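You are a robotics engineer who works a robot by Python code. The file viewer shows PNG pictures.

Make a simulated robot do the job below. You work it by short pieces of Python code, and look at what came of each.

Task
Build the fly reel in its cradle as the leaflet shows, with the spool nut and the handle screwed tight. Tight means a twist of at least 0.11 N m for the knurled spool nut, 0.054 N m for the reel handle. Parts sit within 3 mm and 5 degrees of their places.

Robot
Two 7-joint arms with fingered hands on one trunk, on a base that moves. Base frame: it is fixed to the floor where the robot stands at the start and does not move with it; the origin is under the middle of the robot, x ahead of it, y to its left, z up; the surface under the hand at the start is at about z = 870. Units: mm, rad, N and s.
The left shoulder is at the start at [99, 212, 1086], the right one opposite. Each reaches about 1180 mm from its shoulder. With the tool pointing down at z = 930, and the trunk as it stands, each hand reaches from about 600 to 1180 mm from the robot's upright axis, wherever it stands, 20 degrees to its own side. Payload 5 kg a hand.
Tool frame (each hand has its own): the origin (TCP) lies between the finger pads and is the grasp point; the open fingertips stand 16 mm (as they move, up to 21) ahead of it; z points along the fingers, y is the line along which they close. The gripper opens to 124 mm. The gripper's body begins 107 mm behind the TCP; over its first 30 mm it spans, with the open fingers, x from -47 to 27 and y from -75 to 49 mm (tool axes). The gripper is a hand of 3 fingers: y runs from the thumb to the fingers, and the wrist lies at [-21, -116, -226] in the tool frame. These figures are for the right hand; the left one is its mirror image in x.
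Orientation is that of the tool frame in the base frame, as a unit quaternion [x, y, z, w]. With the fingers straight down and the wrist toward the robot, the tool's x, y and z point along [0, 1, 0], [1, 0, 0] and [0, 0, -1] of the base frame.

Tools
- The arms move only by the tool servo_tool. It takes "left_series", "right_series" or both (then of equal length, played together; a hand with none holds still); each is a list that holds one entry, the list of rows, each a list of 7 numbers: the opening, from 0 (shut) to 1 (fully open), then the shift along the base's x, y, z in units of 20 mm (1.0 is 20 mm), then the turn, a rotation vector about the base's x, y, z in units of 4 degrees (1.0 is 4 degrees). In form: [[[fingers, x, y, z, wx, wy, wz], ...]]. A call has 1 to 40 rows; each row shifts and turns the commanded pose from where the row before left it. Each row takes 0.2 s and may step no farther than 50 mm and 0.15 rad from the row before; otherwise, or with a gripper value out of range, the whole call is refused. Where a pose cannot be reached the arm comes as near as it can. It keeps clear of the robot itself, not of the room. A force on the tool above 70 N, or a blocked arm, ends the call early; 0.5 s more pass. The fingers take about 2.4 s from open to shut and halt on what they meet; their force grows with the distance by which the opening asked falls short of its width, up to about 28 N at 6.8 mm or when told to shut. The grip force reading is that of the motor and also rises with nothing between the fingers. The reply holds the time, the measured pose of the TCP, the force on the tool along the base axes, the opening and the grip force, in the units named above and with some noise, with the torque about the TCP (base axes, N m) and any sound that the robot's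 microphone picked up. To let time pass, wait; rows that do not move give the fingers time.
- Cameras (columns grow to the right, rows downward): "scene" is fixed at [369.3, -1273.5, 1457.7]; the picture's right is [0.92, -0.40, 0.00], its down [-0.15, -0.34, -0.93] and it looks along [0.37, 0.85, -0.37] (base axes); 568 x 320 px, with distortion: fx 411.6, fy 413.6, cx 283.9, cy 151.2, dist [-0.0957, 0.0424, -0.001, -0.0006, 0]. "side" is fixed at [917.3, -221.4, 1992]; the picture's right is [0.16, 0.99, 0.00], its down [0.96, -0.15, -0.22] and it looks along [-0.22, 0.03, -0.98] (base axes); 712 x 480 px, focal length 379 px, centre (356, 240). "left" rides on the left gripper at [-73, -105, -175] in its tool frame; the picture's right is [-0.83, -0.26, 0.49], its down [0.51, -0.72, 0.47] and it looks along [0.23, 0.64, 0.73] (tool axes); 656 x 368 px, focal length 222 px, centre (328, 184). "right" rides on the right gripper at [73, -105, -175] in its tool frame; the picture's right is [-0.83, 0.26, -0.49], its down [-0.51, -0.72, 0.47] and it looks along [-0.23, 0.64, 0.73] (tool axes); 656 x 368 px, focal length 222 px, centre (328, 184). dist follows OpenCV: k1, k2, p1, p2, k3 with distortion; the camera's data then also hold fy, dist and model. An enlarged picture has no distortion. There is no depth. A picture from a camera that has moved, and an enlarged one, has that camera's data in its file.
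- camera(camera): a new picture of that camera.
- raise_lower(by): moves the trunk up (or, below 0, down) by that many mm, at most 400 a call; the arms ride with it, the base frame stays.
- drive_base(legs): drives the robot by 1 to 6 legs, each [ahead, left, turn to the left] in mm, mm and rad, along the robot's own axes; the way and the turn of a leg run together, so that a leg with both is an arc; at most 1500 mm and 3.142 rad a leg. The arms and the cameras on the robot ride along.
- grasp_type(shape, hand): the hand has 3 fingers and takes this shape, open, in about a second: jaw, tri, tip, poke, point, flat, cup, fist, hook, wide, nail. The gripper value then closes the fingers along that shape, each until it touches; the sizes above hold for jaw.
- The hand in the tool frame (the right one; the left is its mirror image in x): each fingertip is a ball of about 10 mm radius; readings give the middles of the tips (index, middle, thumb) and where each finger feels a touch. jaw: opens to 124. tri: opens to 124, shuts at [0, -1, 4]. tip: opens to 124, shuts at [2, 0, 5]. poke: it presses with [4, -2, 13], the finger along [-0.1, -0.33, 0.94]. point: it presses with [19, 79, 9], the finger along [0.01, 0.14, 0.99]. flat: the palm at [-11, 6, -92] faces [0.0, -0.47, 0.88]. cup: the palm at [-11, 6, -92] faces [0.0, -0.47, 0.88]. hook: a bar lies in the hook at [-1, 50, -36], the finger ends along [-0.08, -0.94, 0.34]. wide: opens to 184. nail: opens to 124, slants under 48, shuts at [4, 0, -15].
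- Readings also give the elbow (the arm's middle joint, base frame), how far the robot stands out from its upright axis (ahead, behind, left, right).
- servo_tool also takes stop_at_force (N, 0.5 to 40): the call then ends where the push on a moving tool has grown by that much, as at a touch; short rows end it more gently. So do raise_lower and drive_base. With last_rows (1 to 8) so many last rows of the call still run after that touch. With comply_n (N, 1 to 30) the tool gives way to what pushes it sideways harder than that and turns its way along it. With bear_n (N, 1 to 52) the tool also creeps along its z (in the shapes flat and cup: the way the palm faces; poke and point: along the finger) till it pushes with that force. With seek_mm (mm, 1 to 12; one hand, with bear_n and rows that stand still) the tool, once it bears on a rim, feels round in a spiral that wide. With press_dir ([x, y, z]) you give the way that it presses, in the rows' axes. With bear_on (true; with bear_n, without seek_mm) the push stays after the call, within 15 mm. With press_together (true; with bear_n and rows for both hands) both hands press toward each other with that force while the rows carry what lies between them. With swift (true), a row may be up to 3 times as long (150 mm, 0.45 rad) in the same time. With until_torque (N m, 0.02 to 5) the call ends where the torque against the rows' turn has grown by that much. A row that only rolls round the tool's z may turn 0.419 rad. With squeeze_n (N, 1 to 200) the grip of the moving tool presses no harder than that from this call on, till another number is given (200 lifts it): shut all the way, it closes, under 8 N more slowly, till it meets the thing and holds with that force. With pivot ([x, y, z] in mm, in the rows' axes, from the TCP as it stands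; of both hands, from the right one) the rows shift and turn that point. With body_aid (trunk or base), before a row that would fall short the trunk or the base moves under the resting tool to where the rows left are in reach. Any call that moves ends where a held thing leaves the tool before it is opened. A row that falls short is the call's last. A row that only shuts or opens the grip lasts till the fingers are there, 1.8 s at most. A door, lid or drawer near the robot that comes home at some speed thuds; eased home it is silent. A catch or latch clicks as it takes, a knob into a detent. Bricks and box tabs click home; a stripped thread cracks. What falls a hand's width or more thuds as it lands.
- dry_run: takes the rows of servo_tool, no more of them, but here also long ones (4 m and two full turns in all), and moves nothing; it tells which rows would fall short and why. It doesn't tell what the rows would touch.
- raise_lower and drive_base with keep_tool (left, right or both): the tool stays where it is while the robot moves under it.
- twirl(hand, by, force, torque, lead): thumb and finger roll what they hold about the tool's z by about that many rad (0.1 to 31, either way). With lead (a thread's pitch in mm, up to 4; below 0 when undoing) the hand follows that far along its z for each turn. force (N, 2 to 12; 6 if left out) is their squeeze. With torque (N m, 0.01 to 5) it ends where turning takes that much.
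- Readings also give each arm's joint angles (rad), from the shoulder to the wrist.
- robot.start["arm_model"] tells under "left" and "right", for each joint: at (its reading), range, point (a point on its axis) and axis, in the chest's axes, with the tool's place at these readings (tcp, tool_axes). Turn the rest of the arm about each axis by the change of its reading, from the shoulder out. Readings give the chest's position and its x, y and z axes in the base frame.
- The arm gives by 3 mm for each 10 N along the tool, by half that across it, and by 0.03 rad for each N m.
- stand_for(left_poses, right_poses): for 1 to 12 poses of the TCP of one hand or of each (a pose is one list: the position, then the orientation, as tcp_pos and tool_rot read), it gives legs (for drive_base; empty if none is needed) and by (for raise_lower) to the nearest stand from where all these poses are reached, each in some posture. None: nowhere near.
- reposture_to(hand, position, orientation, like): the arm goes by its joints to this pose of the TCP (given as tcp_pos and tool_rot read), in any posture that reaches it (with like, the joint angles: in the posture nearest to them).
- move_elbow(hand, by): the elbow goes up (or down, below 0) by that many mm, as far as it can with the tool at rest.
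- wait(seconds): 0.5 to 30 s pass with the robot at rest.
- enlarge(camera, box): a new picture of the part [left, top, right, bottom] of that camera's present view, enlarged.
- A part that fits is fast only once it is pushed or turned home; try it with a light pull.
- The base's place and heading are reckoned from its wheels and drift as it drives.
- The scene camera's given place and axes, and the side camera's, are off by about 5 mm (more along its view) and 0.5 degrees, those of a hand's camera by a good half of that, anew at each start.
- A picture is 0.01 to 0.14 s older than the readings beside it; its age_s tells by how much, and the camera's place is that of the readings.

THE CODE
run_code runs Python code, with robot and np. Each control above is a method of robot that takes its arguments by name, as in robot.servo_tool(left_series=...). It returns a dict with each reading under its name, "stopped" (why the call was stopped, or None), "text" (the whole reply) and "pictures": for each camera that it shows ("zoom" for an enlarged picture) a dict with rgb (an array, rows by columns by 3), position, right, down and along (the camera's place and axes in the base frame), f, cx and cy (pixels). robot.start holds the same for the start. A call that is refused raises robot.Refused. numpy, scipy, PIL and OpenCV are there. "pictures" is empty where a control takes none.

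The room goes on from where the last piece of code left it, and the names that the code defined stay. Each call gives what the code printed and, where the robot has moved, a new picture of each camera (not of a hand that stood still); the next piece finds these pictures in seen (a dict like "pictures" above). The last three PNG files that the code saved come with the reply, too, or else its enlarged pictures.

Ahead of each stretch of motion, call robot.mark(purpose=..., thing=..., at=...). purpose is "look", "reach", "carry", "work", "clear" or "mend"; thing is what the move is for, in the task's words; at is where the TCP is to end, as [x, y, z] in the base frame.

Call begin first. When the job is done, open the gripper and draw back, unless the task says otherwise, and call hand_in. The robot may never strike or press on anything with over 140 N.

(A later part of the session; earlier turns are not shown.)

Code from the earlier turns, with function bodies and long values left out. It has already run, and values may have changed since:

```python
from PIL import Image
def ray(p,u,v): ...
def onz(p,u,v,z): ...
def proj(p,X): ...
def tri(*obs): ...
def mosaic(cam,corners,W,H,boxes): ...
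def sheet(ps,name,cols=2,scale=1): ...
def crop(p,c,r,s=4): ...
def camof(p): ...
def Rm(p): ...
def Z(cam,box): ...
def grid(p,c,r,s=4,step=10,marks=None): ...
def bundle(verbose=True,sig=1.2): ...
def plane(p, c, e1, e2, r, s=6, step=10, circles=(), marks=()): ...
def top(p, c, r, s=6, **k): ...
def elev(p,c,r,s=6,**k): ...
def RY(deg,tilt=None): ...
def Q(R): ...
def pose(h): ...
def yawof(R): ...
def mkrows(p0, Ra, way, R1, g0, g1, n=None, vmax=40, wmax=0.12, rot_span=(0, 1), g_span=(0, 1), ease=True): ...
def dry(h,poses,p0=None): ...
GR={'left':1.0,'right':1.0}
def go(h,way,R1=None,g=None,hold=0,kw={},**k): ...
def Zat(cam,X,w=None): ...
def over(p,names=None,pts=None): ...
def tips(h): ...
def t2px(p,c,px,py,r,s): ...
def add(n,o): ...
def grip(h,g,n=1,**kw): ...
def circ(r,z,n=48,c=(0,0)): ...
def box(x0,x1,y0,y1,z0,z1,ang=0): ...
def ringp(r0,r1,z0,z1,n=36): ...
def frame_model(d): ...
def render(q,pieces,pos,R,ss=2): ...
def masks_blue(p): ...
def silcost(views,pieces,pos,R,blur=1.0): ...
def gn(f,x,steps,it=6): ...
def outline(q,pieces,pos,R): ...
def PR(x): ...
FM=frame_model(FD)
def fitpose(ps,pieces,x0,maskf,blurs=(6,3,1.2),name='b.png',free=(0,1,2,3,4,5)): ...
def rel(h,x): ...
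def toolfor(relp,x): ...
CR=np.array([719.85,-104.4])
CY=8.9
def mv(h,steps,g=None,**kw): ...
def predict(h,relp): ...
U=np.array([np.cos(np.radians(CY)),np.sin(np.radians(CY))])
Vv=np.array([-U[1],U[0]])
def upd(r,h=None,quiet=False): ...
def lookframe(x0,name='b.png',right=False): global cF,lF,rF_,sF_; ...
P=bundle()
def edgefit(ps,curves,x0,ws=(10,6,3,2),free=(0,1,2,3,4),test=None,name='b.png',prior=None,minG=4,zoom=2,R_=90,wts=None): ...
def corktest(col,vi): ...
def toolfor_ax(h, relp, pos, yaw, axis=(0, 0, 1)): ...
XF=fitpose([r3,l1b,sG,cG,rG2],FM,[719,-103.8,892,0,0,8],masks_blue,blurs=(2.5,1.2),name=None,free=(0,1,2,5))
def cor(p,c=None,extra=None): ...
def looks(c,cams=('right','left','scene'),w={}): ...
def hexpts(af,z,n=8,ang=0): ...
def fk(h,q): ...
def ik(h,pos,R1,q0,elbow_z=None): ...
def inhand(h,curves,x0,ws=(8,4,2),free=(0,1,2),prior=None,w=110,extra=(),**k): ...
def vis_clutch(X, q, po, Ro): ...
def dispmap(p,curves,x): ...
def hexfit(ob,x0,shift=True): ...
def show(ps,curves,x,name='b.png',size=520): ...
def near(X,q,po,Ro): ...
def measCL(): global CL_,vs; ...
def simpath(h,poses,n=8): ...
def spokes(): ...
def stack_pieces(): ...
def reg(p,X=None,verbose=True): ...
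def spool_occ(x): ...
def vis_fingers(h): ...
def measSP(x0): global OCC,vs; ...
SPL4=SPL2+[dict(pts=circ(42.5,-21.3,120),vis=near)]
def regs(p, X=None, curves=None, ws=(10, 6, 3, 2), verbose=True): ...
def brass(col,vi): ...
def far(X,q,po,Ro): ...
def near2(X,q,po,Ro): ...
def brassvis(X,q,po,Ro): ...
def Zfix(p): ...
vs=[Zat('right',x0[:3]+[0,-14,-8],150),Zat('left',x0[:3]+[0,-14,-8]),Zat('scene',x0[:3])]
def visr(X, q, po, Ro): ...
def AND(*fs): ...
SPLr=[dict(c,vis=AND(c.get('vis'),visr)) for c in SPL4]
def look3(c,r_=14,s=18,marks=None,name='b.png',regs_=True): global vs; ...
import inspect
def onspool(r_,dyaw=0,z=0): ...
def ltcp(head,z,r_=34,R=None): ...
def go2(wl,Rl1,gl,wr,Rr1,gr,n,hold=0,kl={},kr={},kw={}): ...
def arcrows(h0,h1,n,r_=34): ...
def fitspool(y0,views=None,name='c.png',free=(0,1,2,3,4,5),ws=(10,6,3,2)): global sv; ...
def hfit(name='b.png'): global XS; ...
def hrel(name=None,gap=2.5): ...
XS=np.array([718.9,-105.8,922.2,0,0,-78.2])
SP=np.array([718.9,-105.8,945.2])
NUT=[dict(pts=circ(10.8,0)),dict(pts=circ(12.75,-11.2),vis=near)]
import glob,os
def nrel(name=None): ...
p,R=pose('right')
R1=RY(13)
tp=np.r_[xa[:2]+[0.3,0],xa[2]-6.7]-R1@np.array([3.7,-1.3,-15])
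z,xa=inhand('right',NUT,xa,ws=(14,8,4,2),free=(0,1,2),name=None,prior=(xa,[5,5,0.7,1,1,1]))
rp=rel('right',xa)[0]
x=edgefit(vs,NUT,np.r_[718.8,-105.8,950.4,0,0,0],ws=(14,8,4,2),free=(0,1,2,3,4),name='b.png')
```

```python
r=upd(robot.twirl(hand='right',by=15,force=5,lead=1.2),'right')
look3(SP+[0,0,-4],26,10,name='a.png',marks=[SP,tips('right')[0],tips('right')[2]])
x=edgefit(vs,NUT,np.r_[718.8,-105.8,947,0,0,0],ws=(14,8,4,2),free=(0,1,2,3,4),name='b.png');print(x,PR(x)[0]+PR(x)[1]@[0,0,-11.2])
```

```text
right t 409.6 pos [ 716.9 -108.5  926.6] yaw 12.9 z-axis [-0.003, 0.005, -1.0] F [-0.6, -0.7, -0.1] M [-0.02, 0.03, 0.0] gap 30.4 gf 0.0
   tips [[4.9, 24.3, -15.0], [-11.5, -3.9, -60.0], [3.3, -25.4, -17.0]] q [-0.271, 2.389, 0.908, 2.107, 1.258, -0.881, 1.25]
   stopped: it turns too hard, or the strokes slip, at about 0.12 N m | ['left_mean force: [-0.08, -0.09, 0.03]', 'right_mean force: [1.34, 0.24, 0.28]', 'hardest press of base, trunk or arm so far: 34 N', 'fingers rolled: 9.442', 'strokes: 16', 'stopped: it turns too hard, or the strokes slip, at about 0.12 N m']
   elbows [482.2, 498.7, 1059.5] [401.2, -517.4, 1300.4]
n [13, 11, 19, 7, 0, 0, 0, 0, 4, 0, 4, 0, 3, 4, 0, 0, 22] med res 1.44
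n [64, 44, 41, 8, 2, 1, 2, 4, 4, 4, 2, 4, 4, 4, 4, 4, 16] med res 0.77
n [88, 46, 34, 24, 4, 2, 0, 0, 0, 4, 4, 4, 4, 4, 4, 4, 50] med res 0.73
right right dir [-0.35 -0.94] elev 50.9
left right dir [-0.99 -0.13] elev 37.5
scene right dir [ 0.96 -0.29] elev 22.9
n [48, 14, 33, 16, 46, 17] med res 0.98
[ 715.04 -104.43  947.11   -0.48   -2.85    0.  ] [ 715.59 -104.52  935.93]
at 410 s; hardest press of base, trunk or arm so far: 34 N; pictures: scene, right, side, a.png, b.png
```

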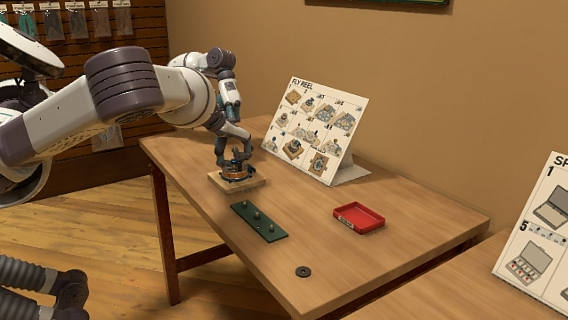

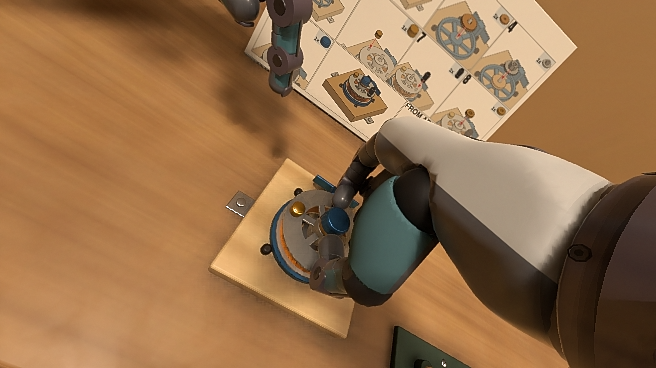

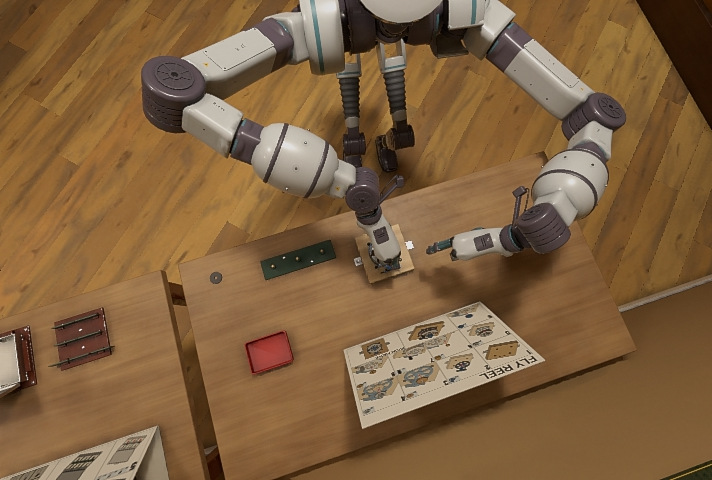

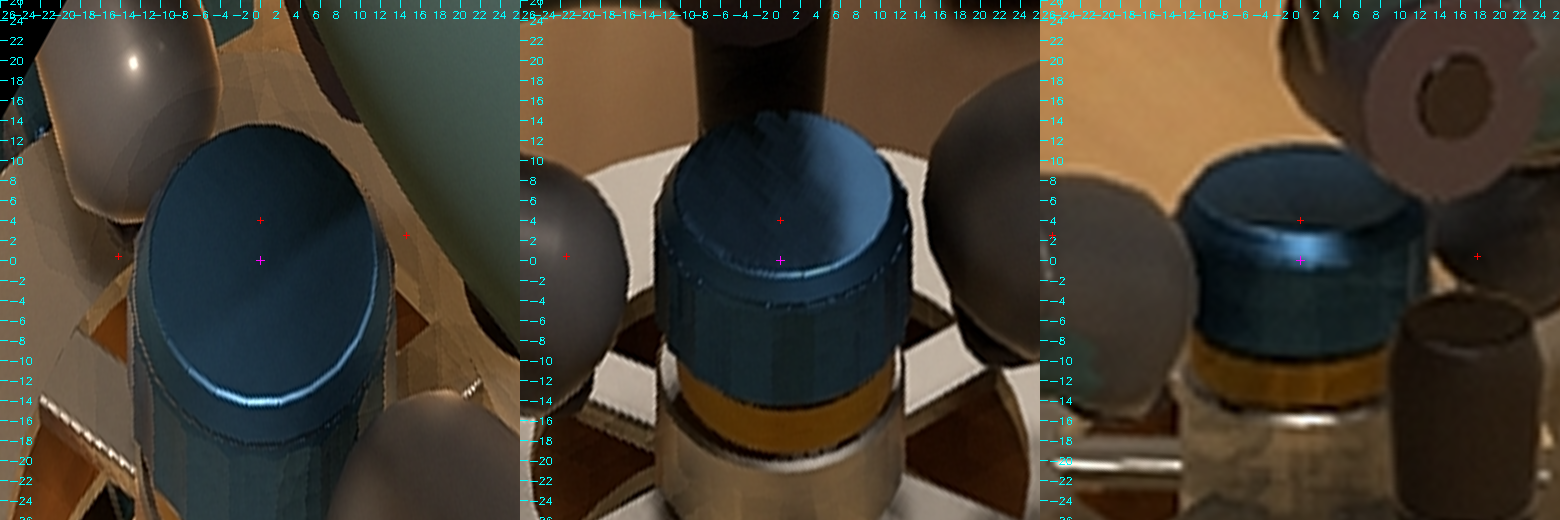

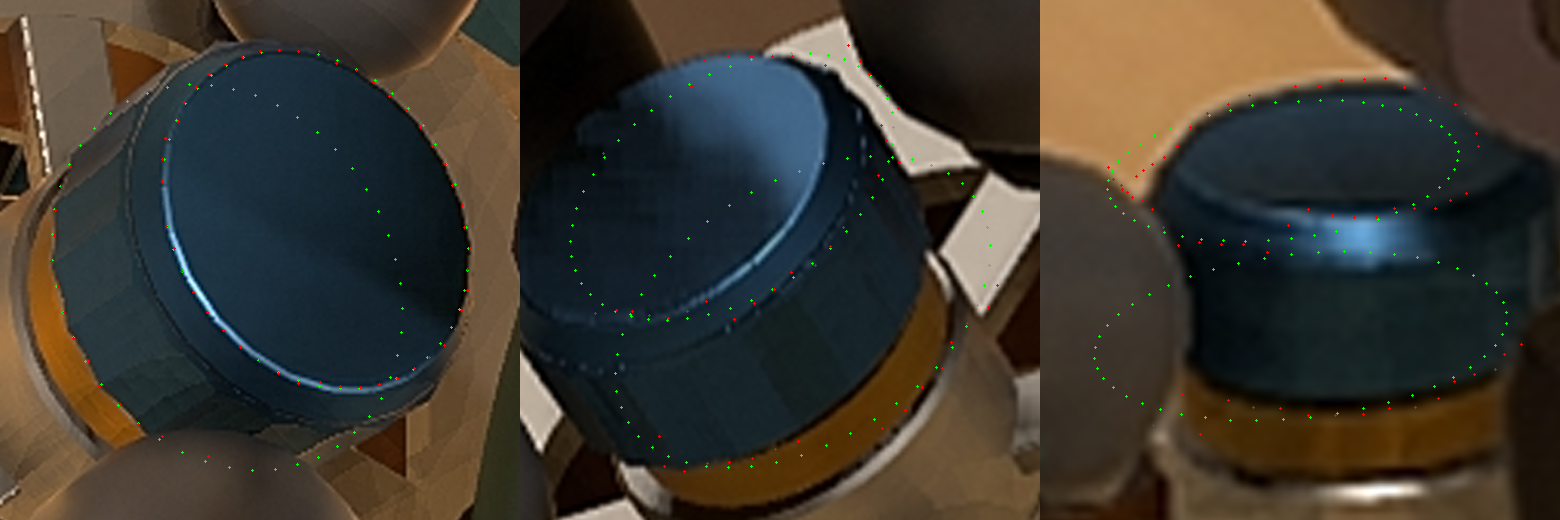

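```python
n0=Zat('scene',SP+[0,0,-6],24)
r=upd(robot.twirl(hand='right',by=1.5,force=7.2,lead=1.2),'right')
n1=Zat('scene',SP+[0,0,-6],24)
c=SP+[0,0,-6]
sheet([elev(n0,c,20,16,step=2),elev(n1,c,20,16,step=2)],'a.png')
sheet([Zat('left',XS[:3],170),Zat('right',XS[:3],220),Zat('scene',XS[:3],70),Zat('side',XS[:3],70)],'b.png')
```

```text
right t 416.8 pos [ 716.9 -108.4  926.6] yaw 12.9 z-axis [-0.003, 0.005, -1.0] F [0.4, 0.0, -0.1] M [-0.01, 0.0, -0.03] gap 28.5 gf 0.1
   tips [[5.5, 23.9, -15.2], [-11.5, -3.9, -60.0], [3.3, -25.4, -17.0]] q [-0.271, 2.389, 0.908, 2.107, 1.258, -0.881, 1.25]
   stopped: it turns too hard, or the strokes slip, at about 0.20 N m | ['left_mean force: [-0.12, 0.01, 0.01]', 'right_mean force: [1.45, 0.34, 0.2]', 'hardest press of base, trunk or arm so far: 34 N', 'fingers rolled: 1.1', 'strokes: 2', 'stopped: it turns too hard, or the strokes slip, at about 0.20 N m']
   elbows [482.2, 498.7, 1059.5] [401.2, -517.4, 1300.4]
at 417 s; hardest press of base, trunk or arm so far: 34 N; pictures: scene, side, a.png, b.png
```

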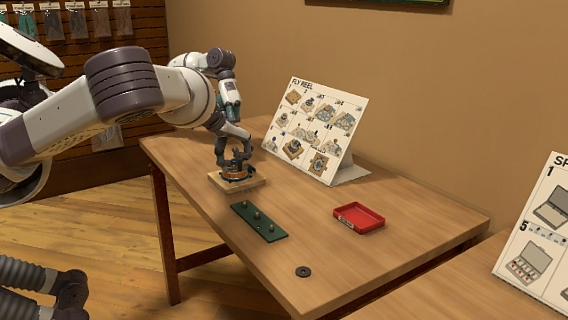

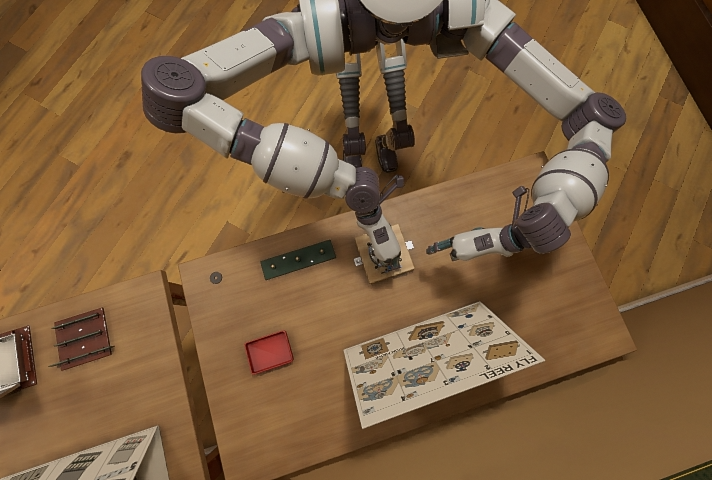

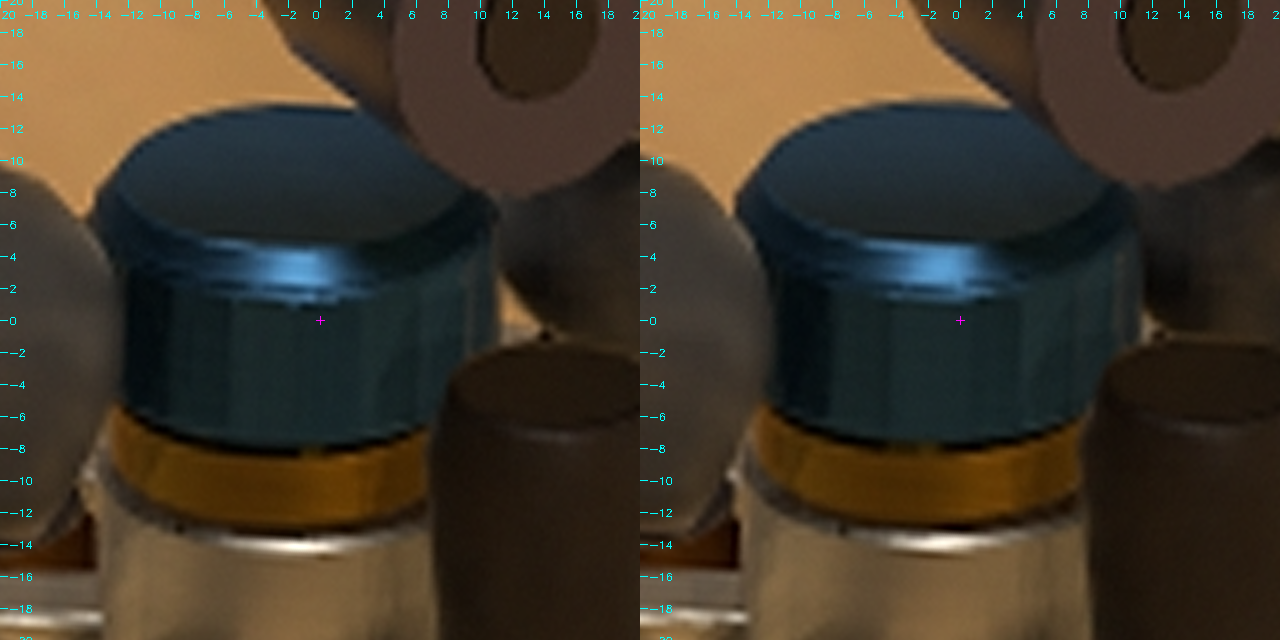

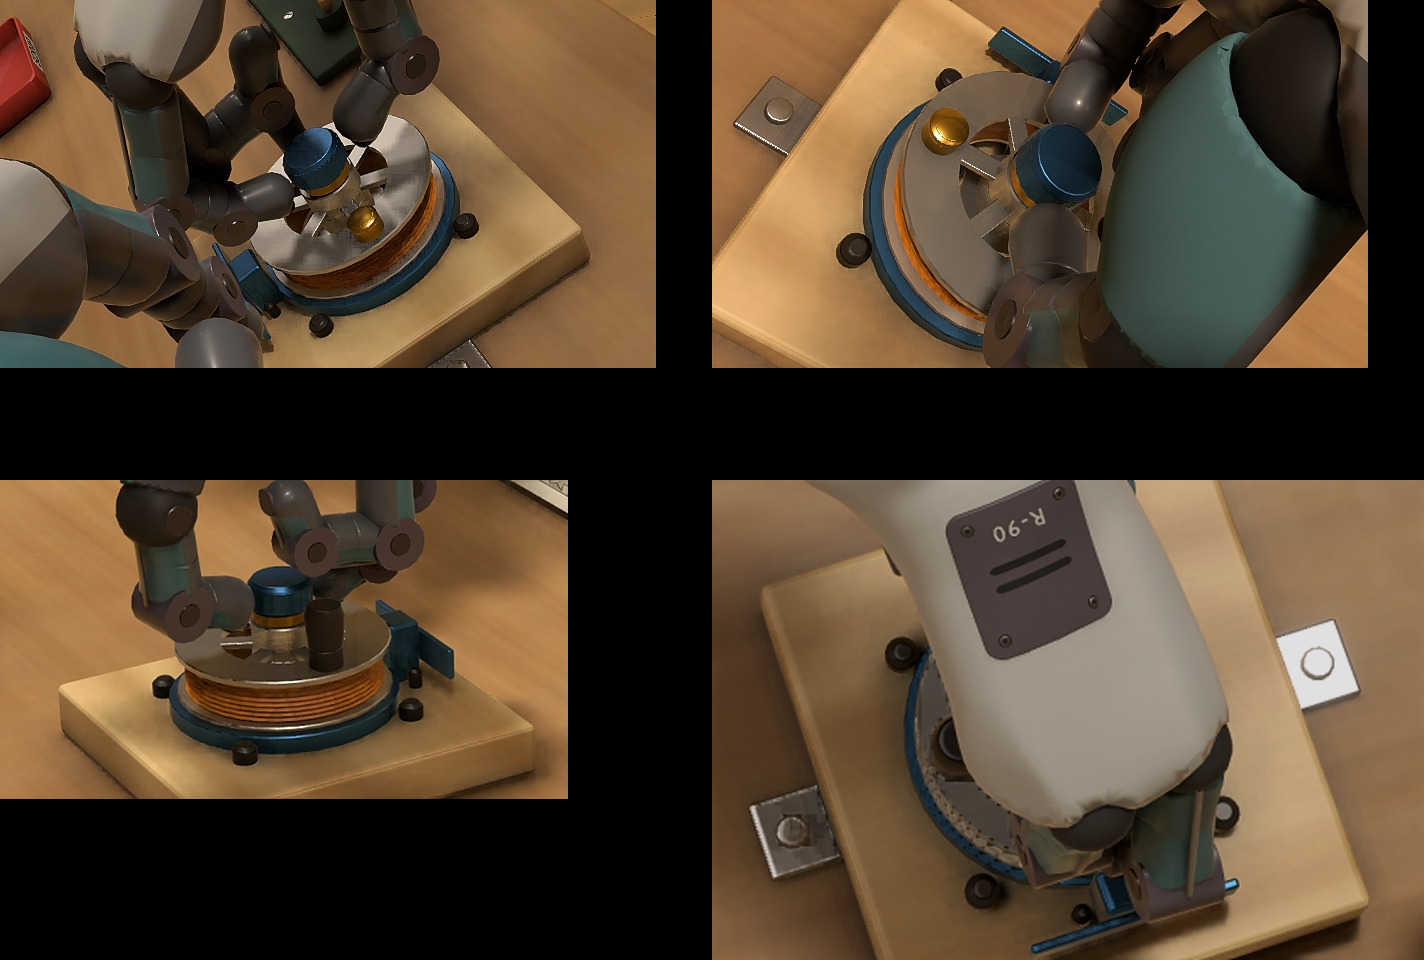

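```python
print(CR,CY,U,Vv,XF)
print({k:np.round(v,1) for k,v in P.items()} if isinstance(P,dict) else P)
print(type(FM),len(FM));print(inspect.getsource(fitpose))
try:
    for c in FM: print(np.array(c['pts'] if isinstance(c,dict) else c).min(0).round(1),np.array(c['pts'] if isinstance(c,dict) else c).max(0).round(1))
except Exception as e: print(e)
c=np.array([719,-104.6,898.])
vv=[Zat('left',c,200),Zat('right',c,260),Zat('scene',c,70),Zat('side',c,70)]
sheet([top(v,c,75,4.6,step=10,circles=[46.5]) for v in vv],'a.png')
```

```text
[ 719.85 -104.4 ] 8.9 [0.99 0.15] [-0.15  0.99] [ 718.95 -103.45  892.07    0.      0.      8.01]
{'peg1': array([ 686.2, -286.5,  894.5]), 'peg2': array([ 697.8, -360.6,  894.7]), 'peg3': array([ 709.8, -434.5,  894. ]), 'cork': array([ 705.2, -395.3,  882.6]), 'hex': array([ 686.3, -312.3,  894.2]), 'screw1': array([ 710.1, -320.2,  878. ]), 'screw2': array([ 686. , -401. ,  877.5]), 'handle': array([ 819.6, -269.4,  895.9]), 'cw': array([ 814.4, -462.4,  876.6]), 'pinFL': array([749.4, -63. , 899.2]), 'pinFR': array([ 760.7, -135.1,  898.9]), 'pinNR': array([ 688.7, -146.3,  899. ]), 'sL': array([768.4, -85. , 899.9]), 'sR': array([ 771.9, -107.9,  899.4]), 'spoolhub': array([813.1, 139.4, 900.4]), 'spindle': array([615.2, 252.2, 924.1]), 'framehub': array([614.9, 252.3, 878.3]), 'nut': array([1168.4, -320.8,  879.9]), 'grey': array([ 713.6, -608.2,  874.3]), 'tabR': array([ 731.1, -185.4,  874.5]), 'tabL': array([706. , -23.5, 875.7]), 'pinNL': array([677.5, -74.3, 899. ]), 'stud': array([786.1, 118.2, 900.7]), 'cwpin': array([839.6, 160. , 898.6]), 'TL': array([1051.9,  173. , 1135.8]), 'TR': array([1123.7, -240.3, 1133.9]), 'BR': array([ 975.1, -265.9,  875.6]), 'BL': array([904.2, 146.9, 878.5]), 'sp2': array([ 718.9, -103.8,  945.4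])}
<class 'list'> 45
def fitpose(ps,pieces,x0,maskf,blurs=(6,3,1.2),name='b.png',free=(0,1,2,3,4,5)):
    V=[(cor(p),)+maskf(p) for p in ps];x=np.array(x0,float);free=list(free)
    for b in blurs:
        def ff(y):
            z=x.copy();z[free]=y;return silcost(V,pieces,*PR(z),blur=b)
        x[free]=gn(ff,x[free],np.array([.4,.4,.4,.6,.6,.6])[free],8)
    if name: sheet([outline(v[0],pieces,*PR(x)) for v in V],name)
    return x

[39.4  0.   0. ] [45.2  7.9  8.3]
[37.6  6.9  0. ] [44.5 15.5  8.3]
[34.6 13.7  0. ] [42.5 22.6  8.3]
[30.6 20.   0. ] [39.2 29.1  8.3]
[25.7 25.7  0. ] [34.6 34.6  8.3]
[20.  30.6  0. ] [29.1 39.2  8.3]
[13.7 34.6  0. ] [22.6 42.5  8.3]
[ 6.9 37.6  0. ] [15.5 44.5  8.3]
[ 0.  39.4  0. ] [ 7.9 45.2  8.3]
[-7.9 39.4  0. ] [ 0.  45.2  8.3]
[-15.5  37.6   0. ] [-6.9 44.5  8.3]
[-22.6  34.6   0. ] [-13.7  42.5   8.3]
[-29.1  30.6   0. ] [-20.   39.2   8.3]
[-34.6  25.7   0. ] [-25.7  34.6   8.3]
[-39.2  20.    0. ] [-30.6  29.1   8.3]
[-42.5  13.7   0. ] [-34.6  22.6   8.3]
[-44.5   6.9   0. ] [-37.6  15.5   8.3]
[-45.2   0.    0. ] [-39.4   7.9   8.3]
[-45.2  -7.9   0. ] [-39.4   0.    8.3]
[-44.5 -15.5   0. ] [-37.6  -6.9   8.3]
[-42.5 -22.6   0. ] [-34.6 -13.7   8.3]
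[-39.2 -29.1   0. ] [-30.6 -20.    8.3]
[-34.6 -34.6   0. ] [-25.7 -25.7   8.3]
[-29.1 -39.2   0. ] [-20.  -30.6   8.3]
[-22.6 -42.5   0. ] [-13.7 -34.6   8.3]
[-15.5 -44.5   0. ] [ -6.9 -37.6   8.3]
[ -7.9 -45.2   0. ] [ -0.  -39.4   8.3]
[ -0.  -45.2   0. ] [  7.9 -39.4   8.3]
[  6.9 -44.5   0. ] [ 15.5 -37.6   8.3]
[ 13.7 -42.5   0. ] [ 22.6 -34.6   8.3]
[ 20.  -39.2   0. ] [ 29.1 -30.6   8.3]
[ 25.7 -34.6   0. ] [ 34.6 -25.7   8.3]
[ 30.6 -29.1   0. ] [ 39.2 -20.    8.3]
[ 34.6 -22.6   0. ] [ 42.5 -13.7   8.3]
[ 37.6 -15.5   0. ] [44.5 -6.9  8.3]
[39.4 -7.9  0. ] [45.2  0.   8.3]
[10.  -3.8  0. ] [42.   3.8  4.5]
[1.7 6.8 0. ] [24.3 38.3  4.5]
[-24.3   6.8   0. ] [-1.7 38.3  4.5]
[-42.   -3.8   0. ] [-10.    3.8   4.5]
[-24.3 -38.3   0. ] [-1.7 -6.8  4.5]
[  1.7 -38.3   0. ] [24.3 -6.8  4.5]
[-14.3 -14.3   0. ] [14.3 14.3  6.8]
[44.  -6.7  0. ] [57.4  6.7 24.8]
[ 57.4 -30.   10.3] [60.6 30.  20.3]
at 417 s; hardest press of base, trunk or arm so far: 34 N; pictures: a.png
```

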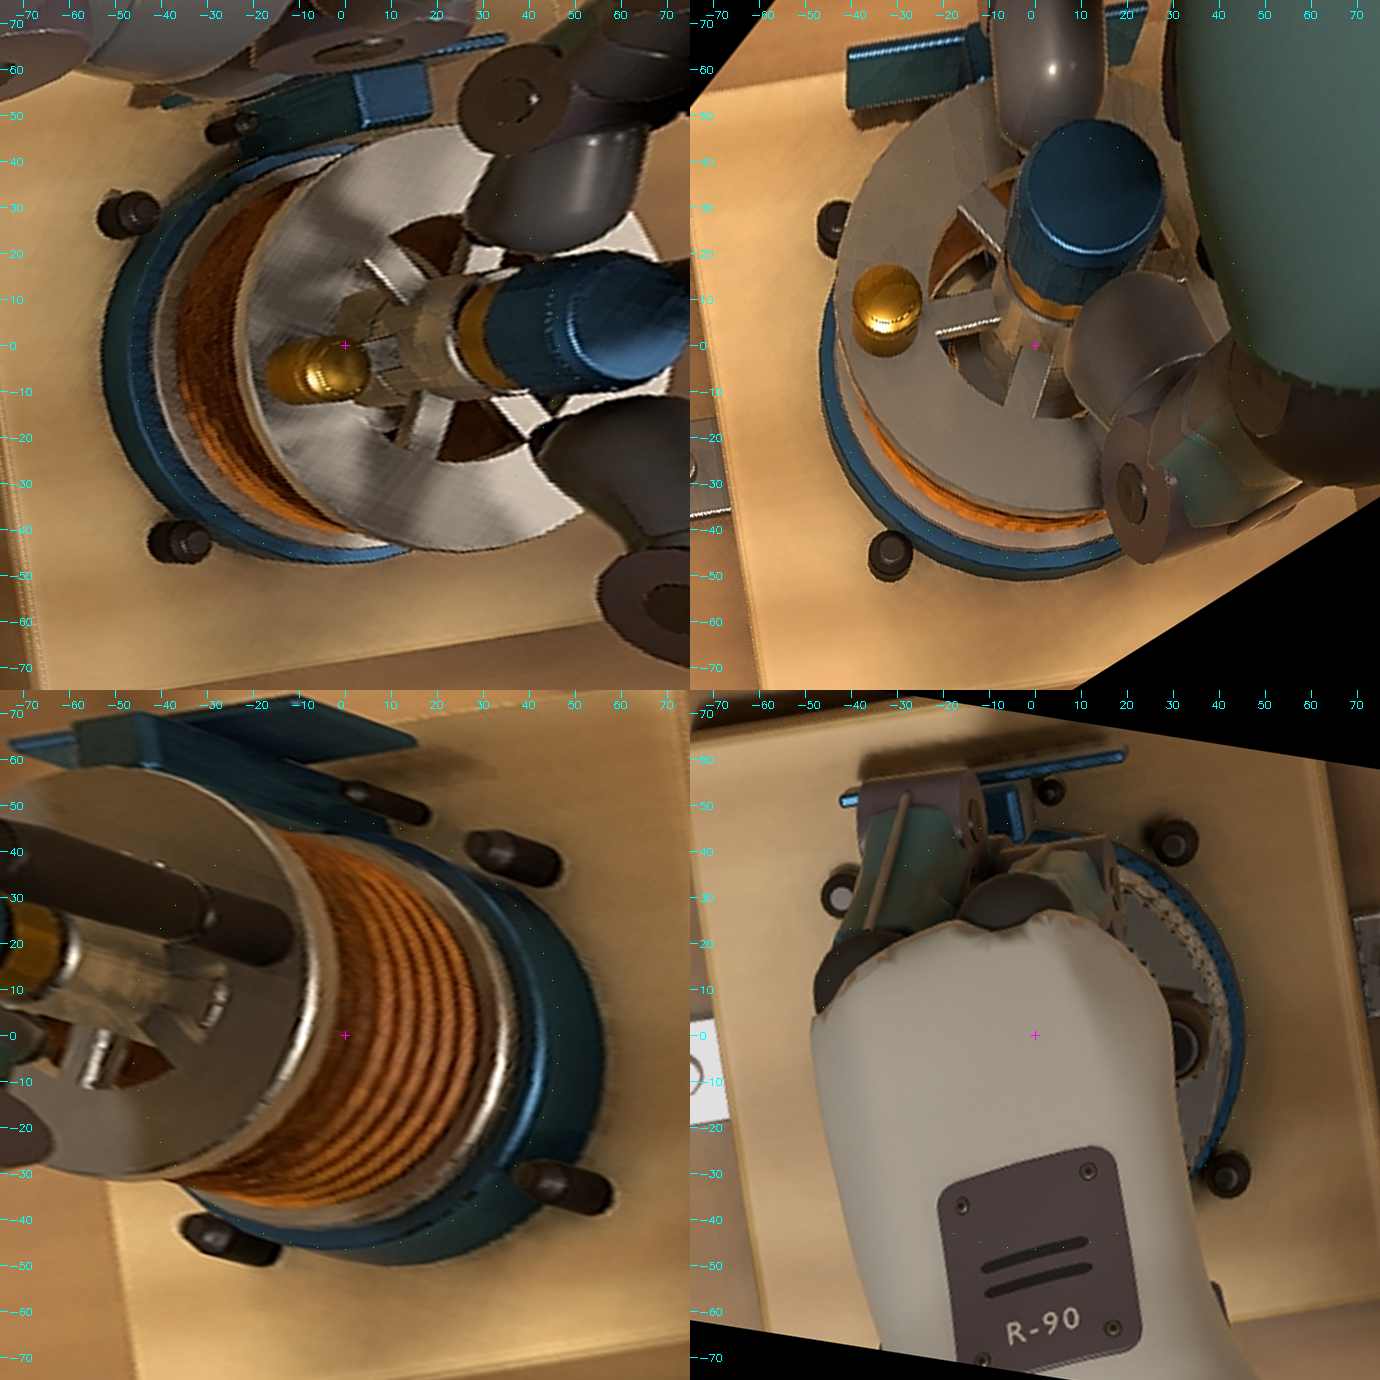

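```python
def nearc(cx,cy,thr=0.2):
    def f(X,q,po,Ro):
        L=(X-po)@Ro;o=(q['position']-po)@Ro;n=L-[cx,cy,0];n[:,2]=0;n/=np.linalg.norm(n,axis=1)[:,None];d=o-L;d[:,2]=0;d/=np.linalg.norm(d,axis=1)[:,None]
        return (n*d).sum(1)>thr
    return f
a_=36.45
PINS=[]
for sx,sy in ((1,1),(1,-1),(-1,1),(-1,-1)):
    PINS.append(dict(pts=circ(4.6,0,24,(sx*a_,sy*a_)),vis=nearc(sx*a_,sy*a_,0.1)))
    PINS.append(dict(pts=circ(4.6,4.6,24,(sx*a_,sy*a_)),vis=(lambda g,h:(lambda X,q,po,Ro:g(X,q,po,Ro)&~h(X,q,po,Ro)))(nearc(sx*a_,sy*a_,-0.45),nearc(sx*a_,sy*a_,0.1))))
RING=[dict(pts=circ(45.2,0,120),vis=nearc(0,0,0.25))]
res={}
for v in vv[:3]:
    v.pop('extra',None)
    xc=edgefit([v],PINS,np.array([719,-104.6,892,0,0,8.9])+({'left':[-1.5,0,0,0,0,0],'right':[-3,1,0,0,0,0],'scene':[-1.5,0,0,0,0,0]}[v['cam']]),ws=(8,5,3,2),free=(0,1,5),name='p_%s.png'%v['cam'],prior=([719,-104.6,892,0,0,8.9],[9,9,9,1,1,0.5]))
    xr=edgefit([v],RING,xc,ws=(6,4,2),free=(0,1),name='r_%s.png'%v['cam'])
    print(v['cam'],'cradle',xc,'ring-cradle',xr[:2]-xc[:2]);res[v['cam']]=(xc,xr)
ims=[np.array(Image.open(n+'_%s.png'%c).convert('RGB'))[:,:520] for n in 'pr' for c in ('left','right','scene')]
for n in 'pr':
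    for c in ('left','right','scene'): os.remove(n+'_%s.png'%c)
sheet(ims,'a.png',cols=3)
```

```text
n [11, 5, 3, 5, 11, 5, 12, 2] med res 0.47
n [44] med res 0.25
left cradle [ 717.81 -102.09  892.      0.      0.      8.97] ring-cradle [-0.91  0.32]
n [6, 2, 1, 2, 11, 4, 9, 1] med res 0.43
n [36] med res 0.38
right cradle [ 715.96 -103.41  892.      0.      0.      8.98] ring-cradle [-1.    0.24]
n [2, 2, 11, 4, 9, 4, 11, 5] med res 0.31
n [48] med res 0.24
scene cradle [ 718.32 -104.66  892.      0.      0.      8.66] ring-cradle [-0.73  0.66]
at 417 s; hardest press of base, trunk or arm so far: 34 N; pictures: a.png
```

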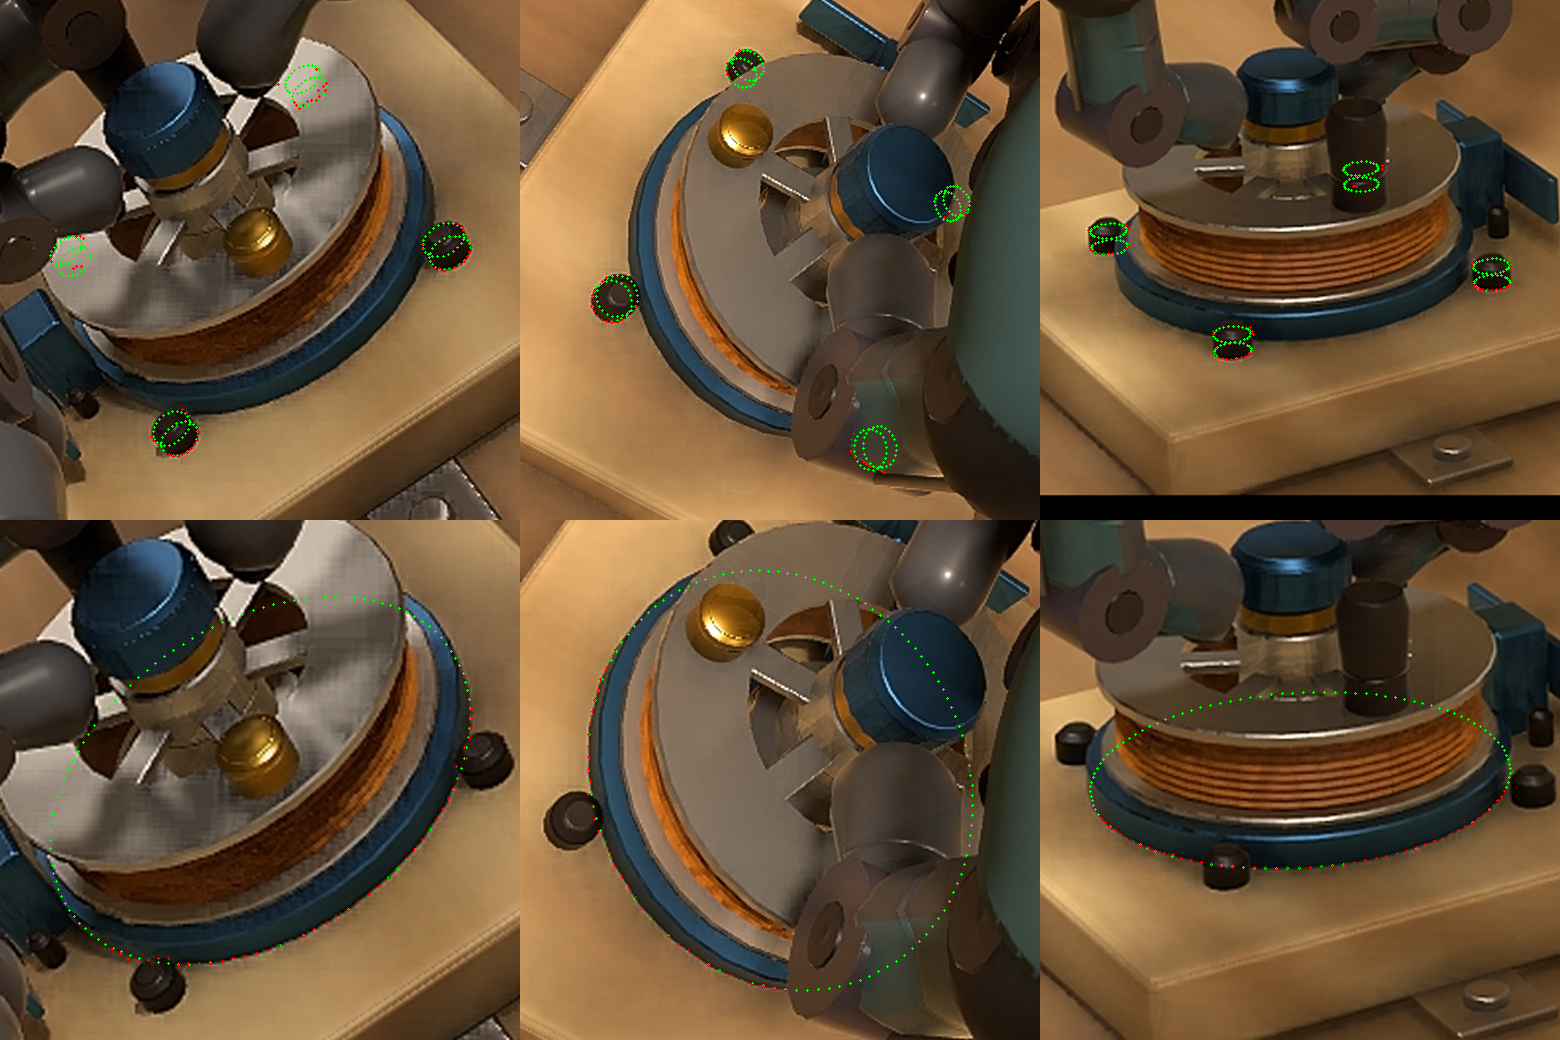

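```python
SPK=[SPL4[0],SPL4[1]]+SPL4[4:16]
for cam,w,off in (('left',130,[-2,2.5]),('right',170,[-4,1.5]),('scene',50,[-1,0.5])):
    v=Zat(cam,XS[:3]+[0,0,3],w)
    x0=XS.copy();x0[:2]=np.array([719,-104.6])+off
    xs=edgefit([v],SPK,x0,ws=(10,6,3,2),free=(0,1,5),name='s_%s.png'%cam);print(cam,xs)
ims=[np.array(Image.open('s_%s.png'%c).convert('RGB'))[:,:520] for c in ('left','right','scene')]
for c in ('left','right','scene'): os.remove('s_%s.png'%c)
sheet(ims,'a.png',cols=3)
fv=Zat('side',[775,-96,910],50)
sheet([top(fv,[776,-95.5,912.3],40,12,step=10)],'b.png',cols=1)
```

```text
n [98, 49, 2, 0, 3, 4, 2, 4, 1, 4, 4, 4, 4, 4] med res 0.76
left [716.71 -98.85 922.2    0.     0.   -73.67]
n [70, 39, 2, 4, 0, 0, 4, 4, 4, 4, 4, 4, 0, 0] med res 0.78
right [ 715.21 -103.58  922.2     0.      0.    -77.84]
n [94, 41, 4, 4, 0, 0, 0, 2, 1, 3, 4, 4, 4, 4] med res 0.63
scene [ 717.47 -105.52  922.2     0.      0.    -77.18]
at 417 s; hardest press of base, trunk or arm so far: 34 N; pictures: a.png, b.png
```

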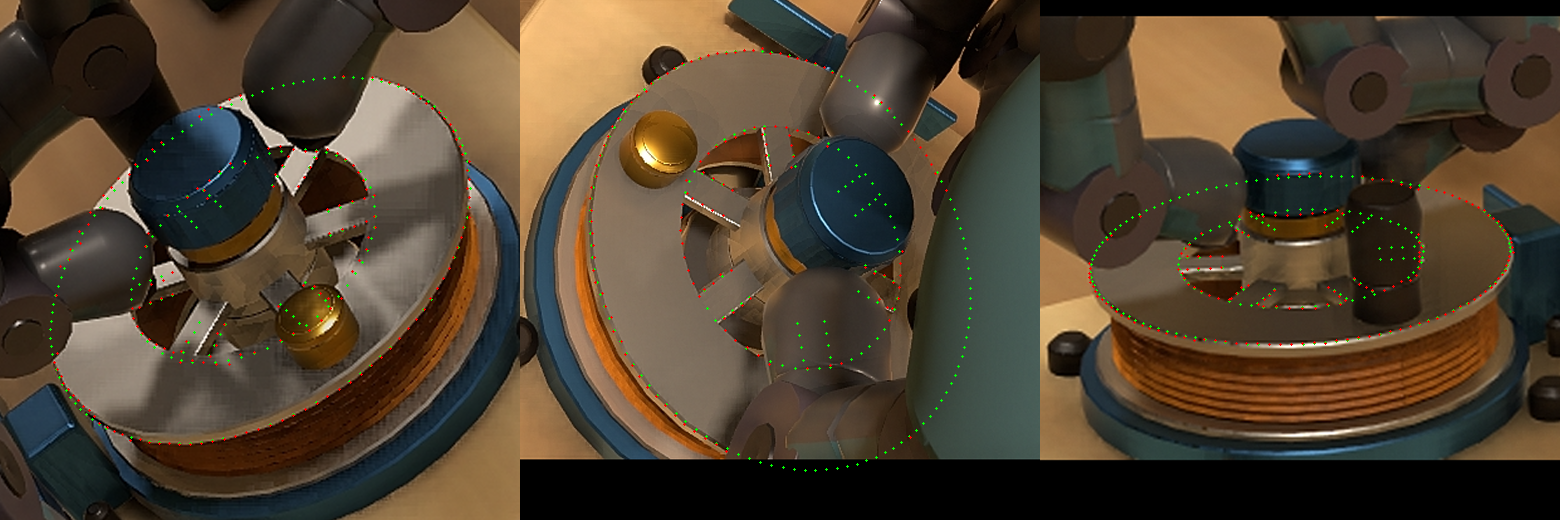

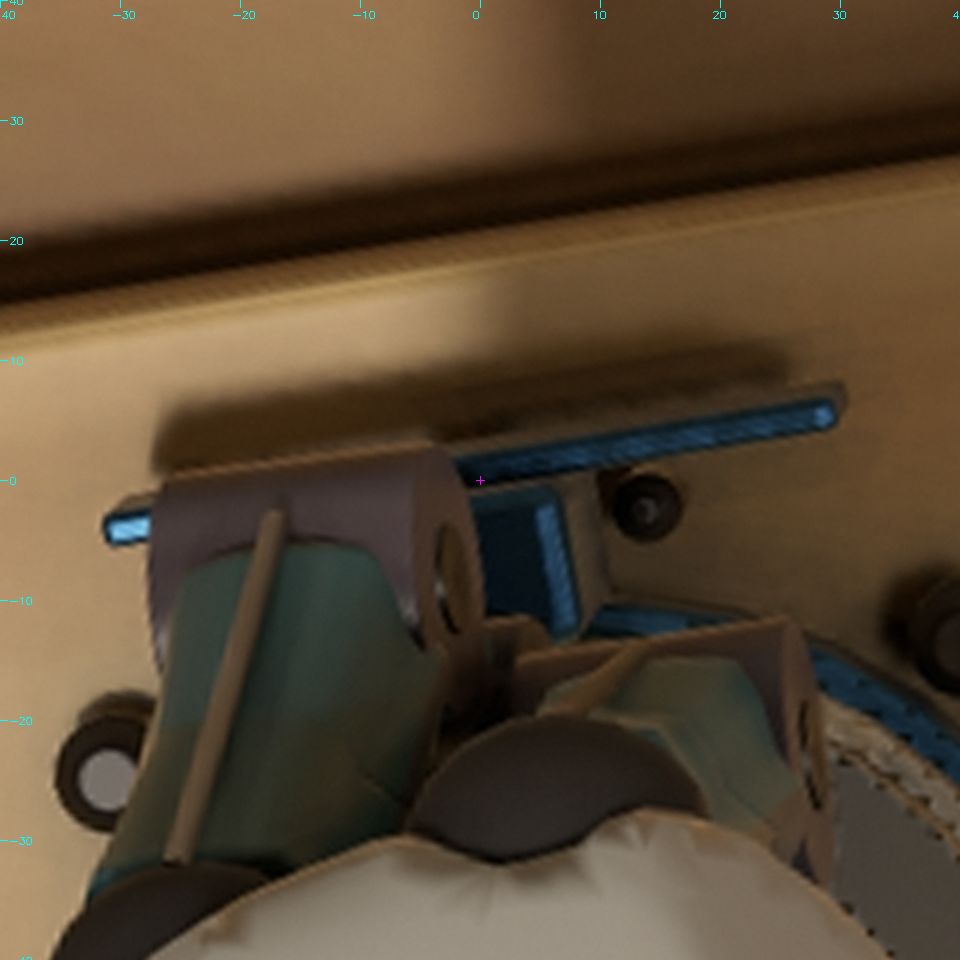

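```python
p,R=pose('right')
hx=np.array([722.4,-136.9,943.0])
tp=hx-R@np.array([4.5,4.5,-14.5]);print(tp)
robot.mark(purpose='work',thing='spool',at=(tp+[-7,-1.5,0]).tolist())
GR['right']=0.26
r=go('right',[p+[2.0,-12,2],tp],g=0.27,n=6,hold=1,kw=dict(stop_at_force=3))
def yawnow(y0):
    out=[]
    for cam,w,off in (('right',190,[-4,1.5]),('scene',50,[-1.5,-0.5])):
        v=Zat(cam,XS[:3]+[-2,0,3],w)
        x0=XS.copy();x0[:2]=np.array([719,-104.6])+off;x0[5]=y0
        xs=edgefit([v],SPK,x0,ws=(12,8,4,2),free=(0,1,2,5),name='s_%s.png'%cam,prior=(x0,[9,9,1,1,1,9]));print(cam,xs);out.append(xs)
    ims=[np.array(Image.open('s_%s.png'%c).convert('RGB'))[:,:520] for c in ('right','scene')]
    for c in ('right','scene'): os.remove('s_%s.png'%c)
    p,R=pose('right');po,Ro=PR(out[0]);h=po+Ro@[34.05,0,21];print('handle in tool',R.T@(h-p))
    ims.append(elev(Zat('left',h),h,30,8.66,step=4));sheet(ims,'a.png',cols=3)
yawnow(-77.6)
```

```text
[ 718.97 -142.21  928.48]
right t 418.7 pos [ 718.9 -142.   928.5] yaw 12.9 z-axis [-0.003, 0.005, -1.0] F [-1.3, -0.4, 0.5] M [0.02, -0.02, 0.0] gap 32.8 gf 0.0
   tips [[3.5, 25.8, -14.7], [-13.6, -4.9, -56.6], [2.0, -26.0, -17.0]] q [-0.246, 2.325, 0.878, 2.108, 1.276, -0.866, 1.176]
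   stopped: None | ["right joints allow a turn about the tool's z of: [1.396, -2.618]", 'hardest press of base, trunk or arm so far: 34 N']
   elbows [482.2, 498.7, 1059.5] [384.3, -542.1, 1290.8]
n [108, 48, 4, 4, 0, 0, 4, 4, 4, 4, 4, 4, 4, 4] med res 0.49
right [ 715.09 -103.6   921.54    0.      0.    -77.79]
n [84, 29, 3, 2, 0, 0, 4, 3, 0, 2, 0, 0, 3, 4] med res 0.81
scene [ 700.97 -157.1   946.8     0.      0.    -68.17]
handle in tool [  4.32   4.43 -14.02]
at 419 s; hardest press of base, trunk or arm so far: 34 N; pictures: scene, right, side, a.png
```

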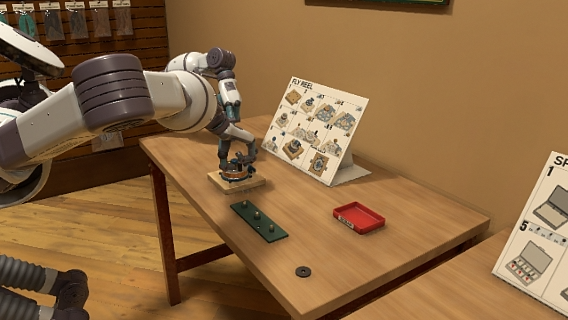

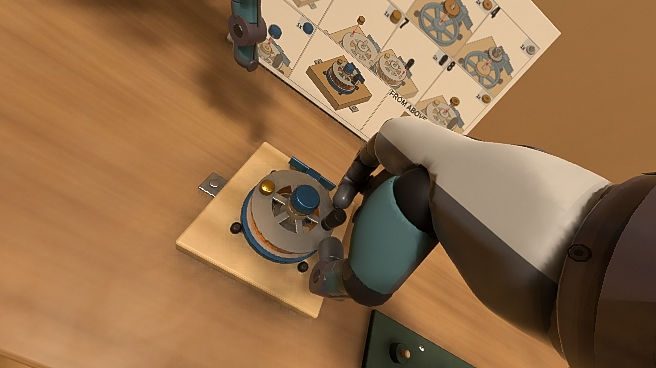

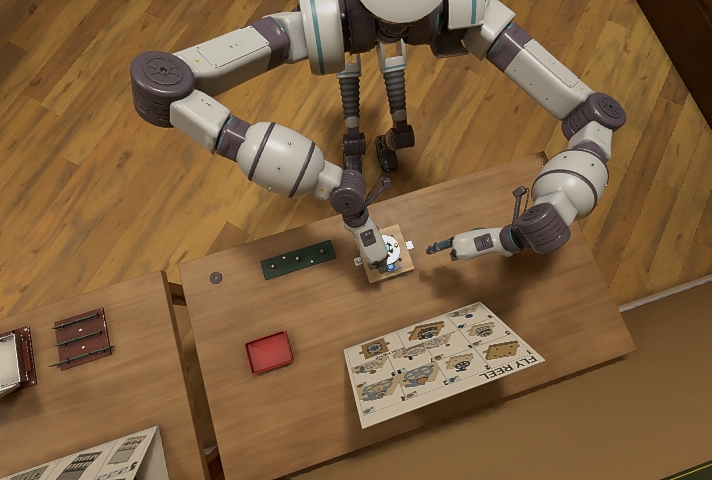

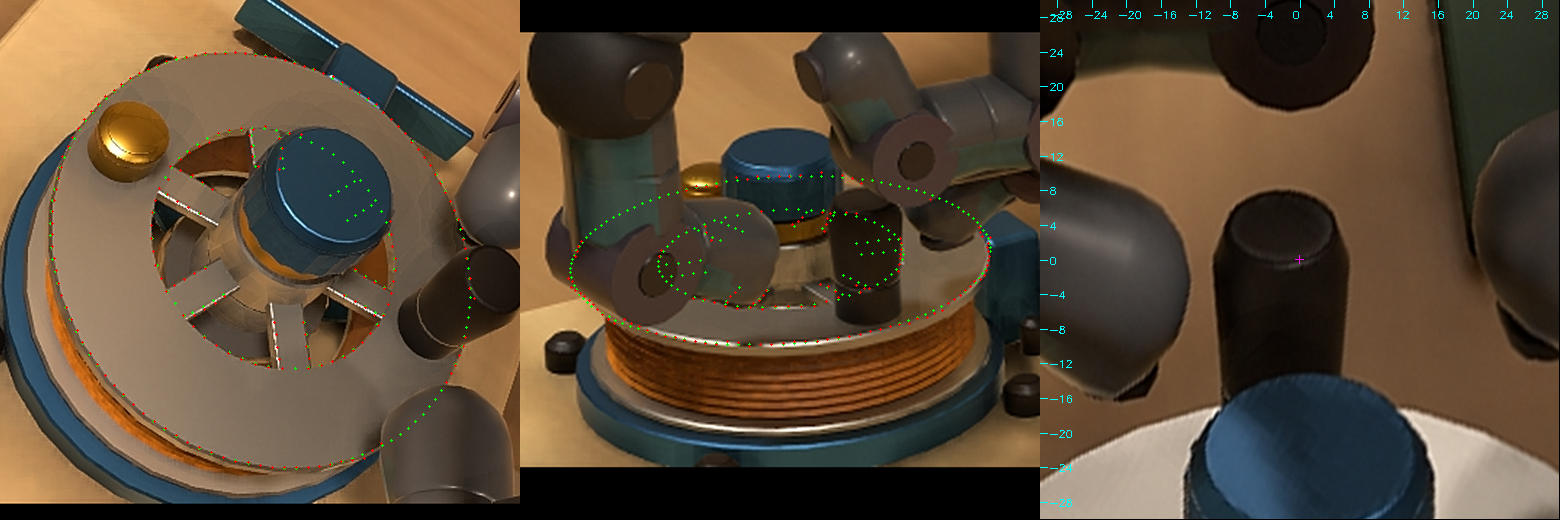

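```python
r=mv('right',[[-1.5,-0.35,0],[-1.2,-0.28,0],[-0.9,-0.2,0],[-0.7,-0.16,0],[-0.5,-0.12,0],[0,0,0]])
yawnow(-81)
```

```text
right t 419.9 pos [ 715.3 -142.4  929.1] yaw 12.9 z-axis [-0.003, 0.005, -1.0] F [-0.4, 0.5, 0.5] M [-0.01, -0.01, -0.02] gap 33.1 gf 0.1
   tips [[4.6, 27.1, -15.7], [-13.6, -4.9, -56.6], [2.0, -26.0, -17.0]] q [-0.243, 2.318, 0.874, 2.119, 1.274, -0.869, 1.18]
   stopped: None | ["right joints allow a turn about the tool's z of: [1.571, -2.793]", 'hardest press of base, trunk or arm so far: 34 N']
   elbows [482.2, 498.7, 1059.5] [377.1, -544.1, 1291.6]
n [111, 49, 4, 4, 0, 0, 3, 4, 4, 4, 4, 4, 4, 4] med res 0.52
right [ 714.76 -103.12  922.69    0.      0.    -79.62]
n [77, 31, 4, 4, 1, 1, 0, 2, 2, 0, 0, 1, 1, 4] med res 0.79
scene [721.25 -94.88 917.09   0.     0.   -80.24]
handle in tool [  4.48   6.72 -14.58]
at 420 s; hardest press of base, trunk or arm so far: 34 N; pictures: scene, right, side, a.png
```

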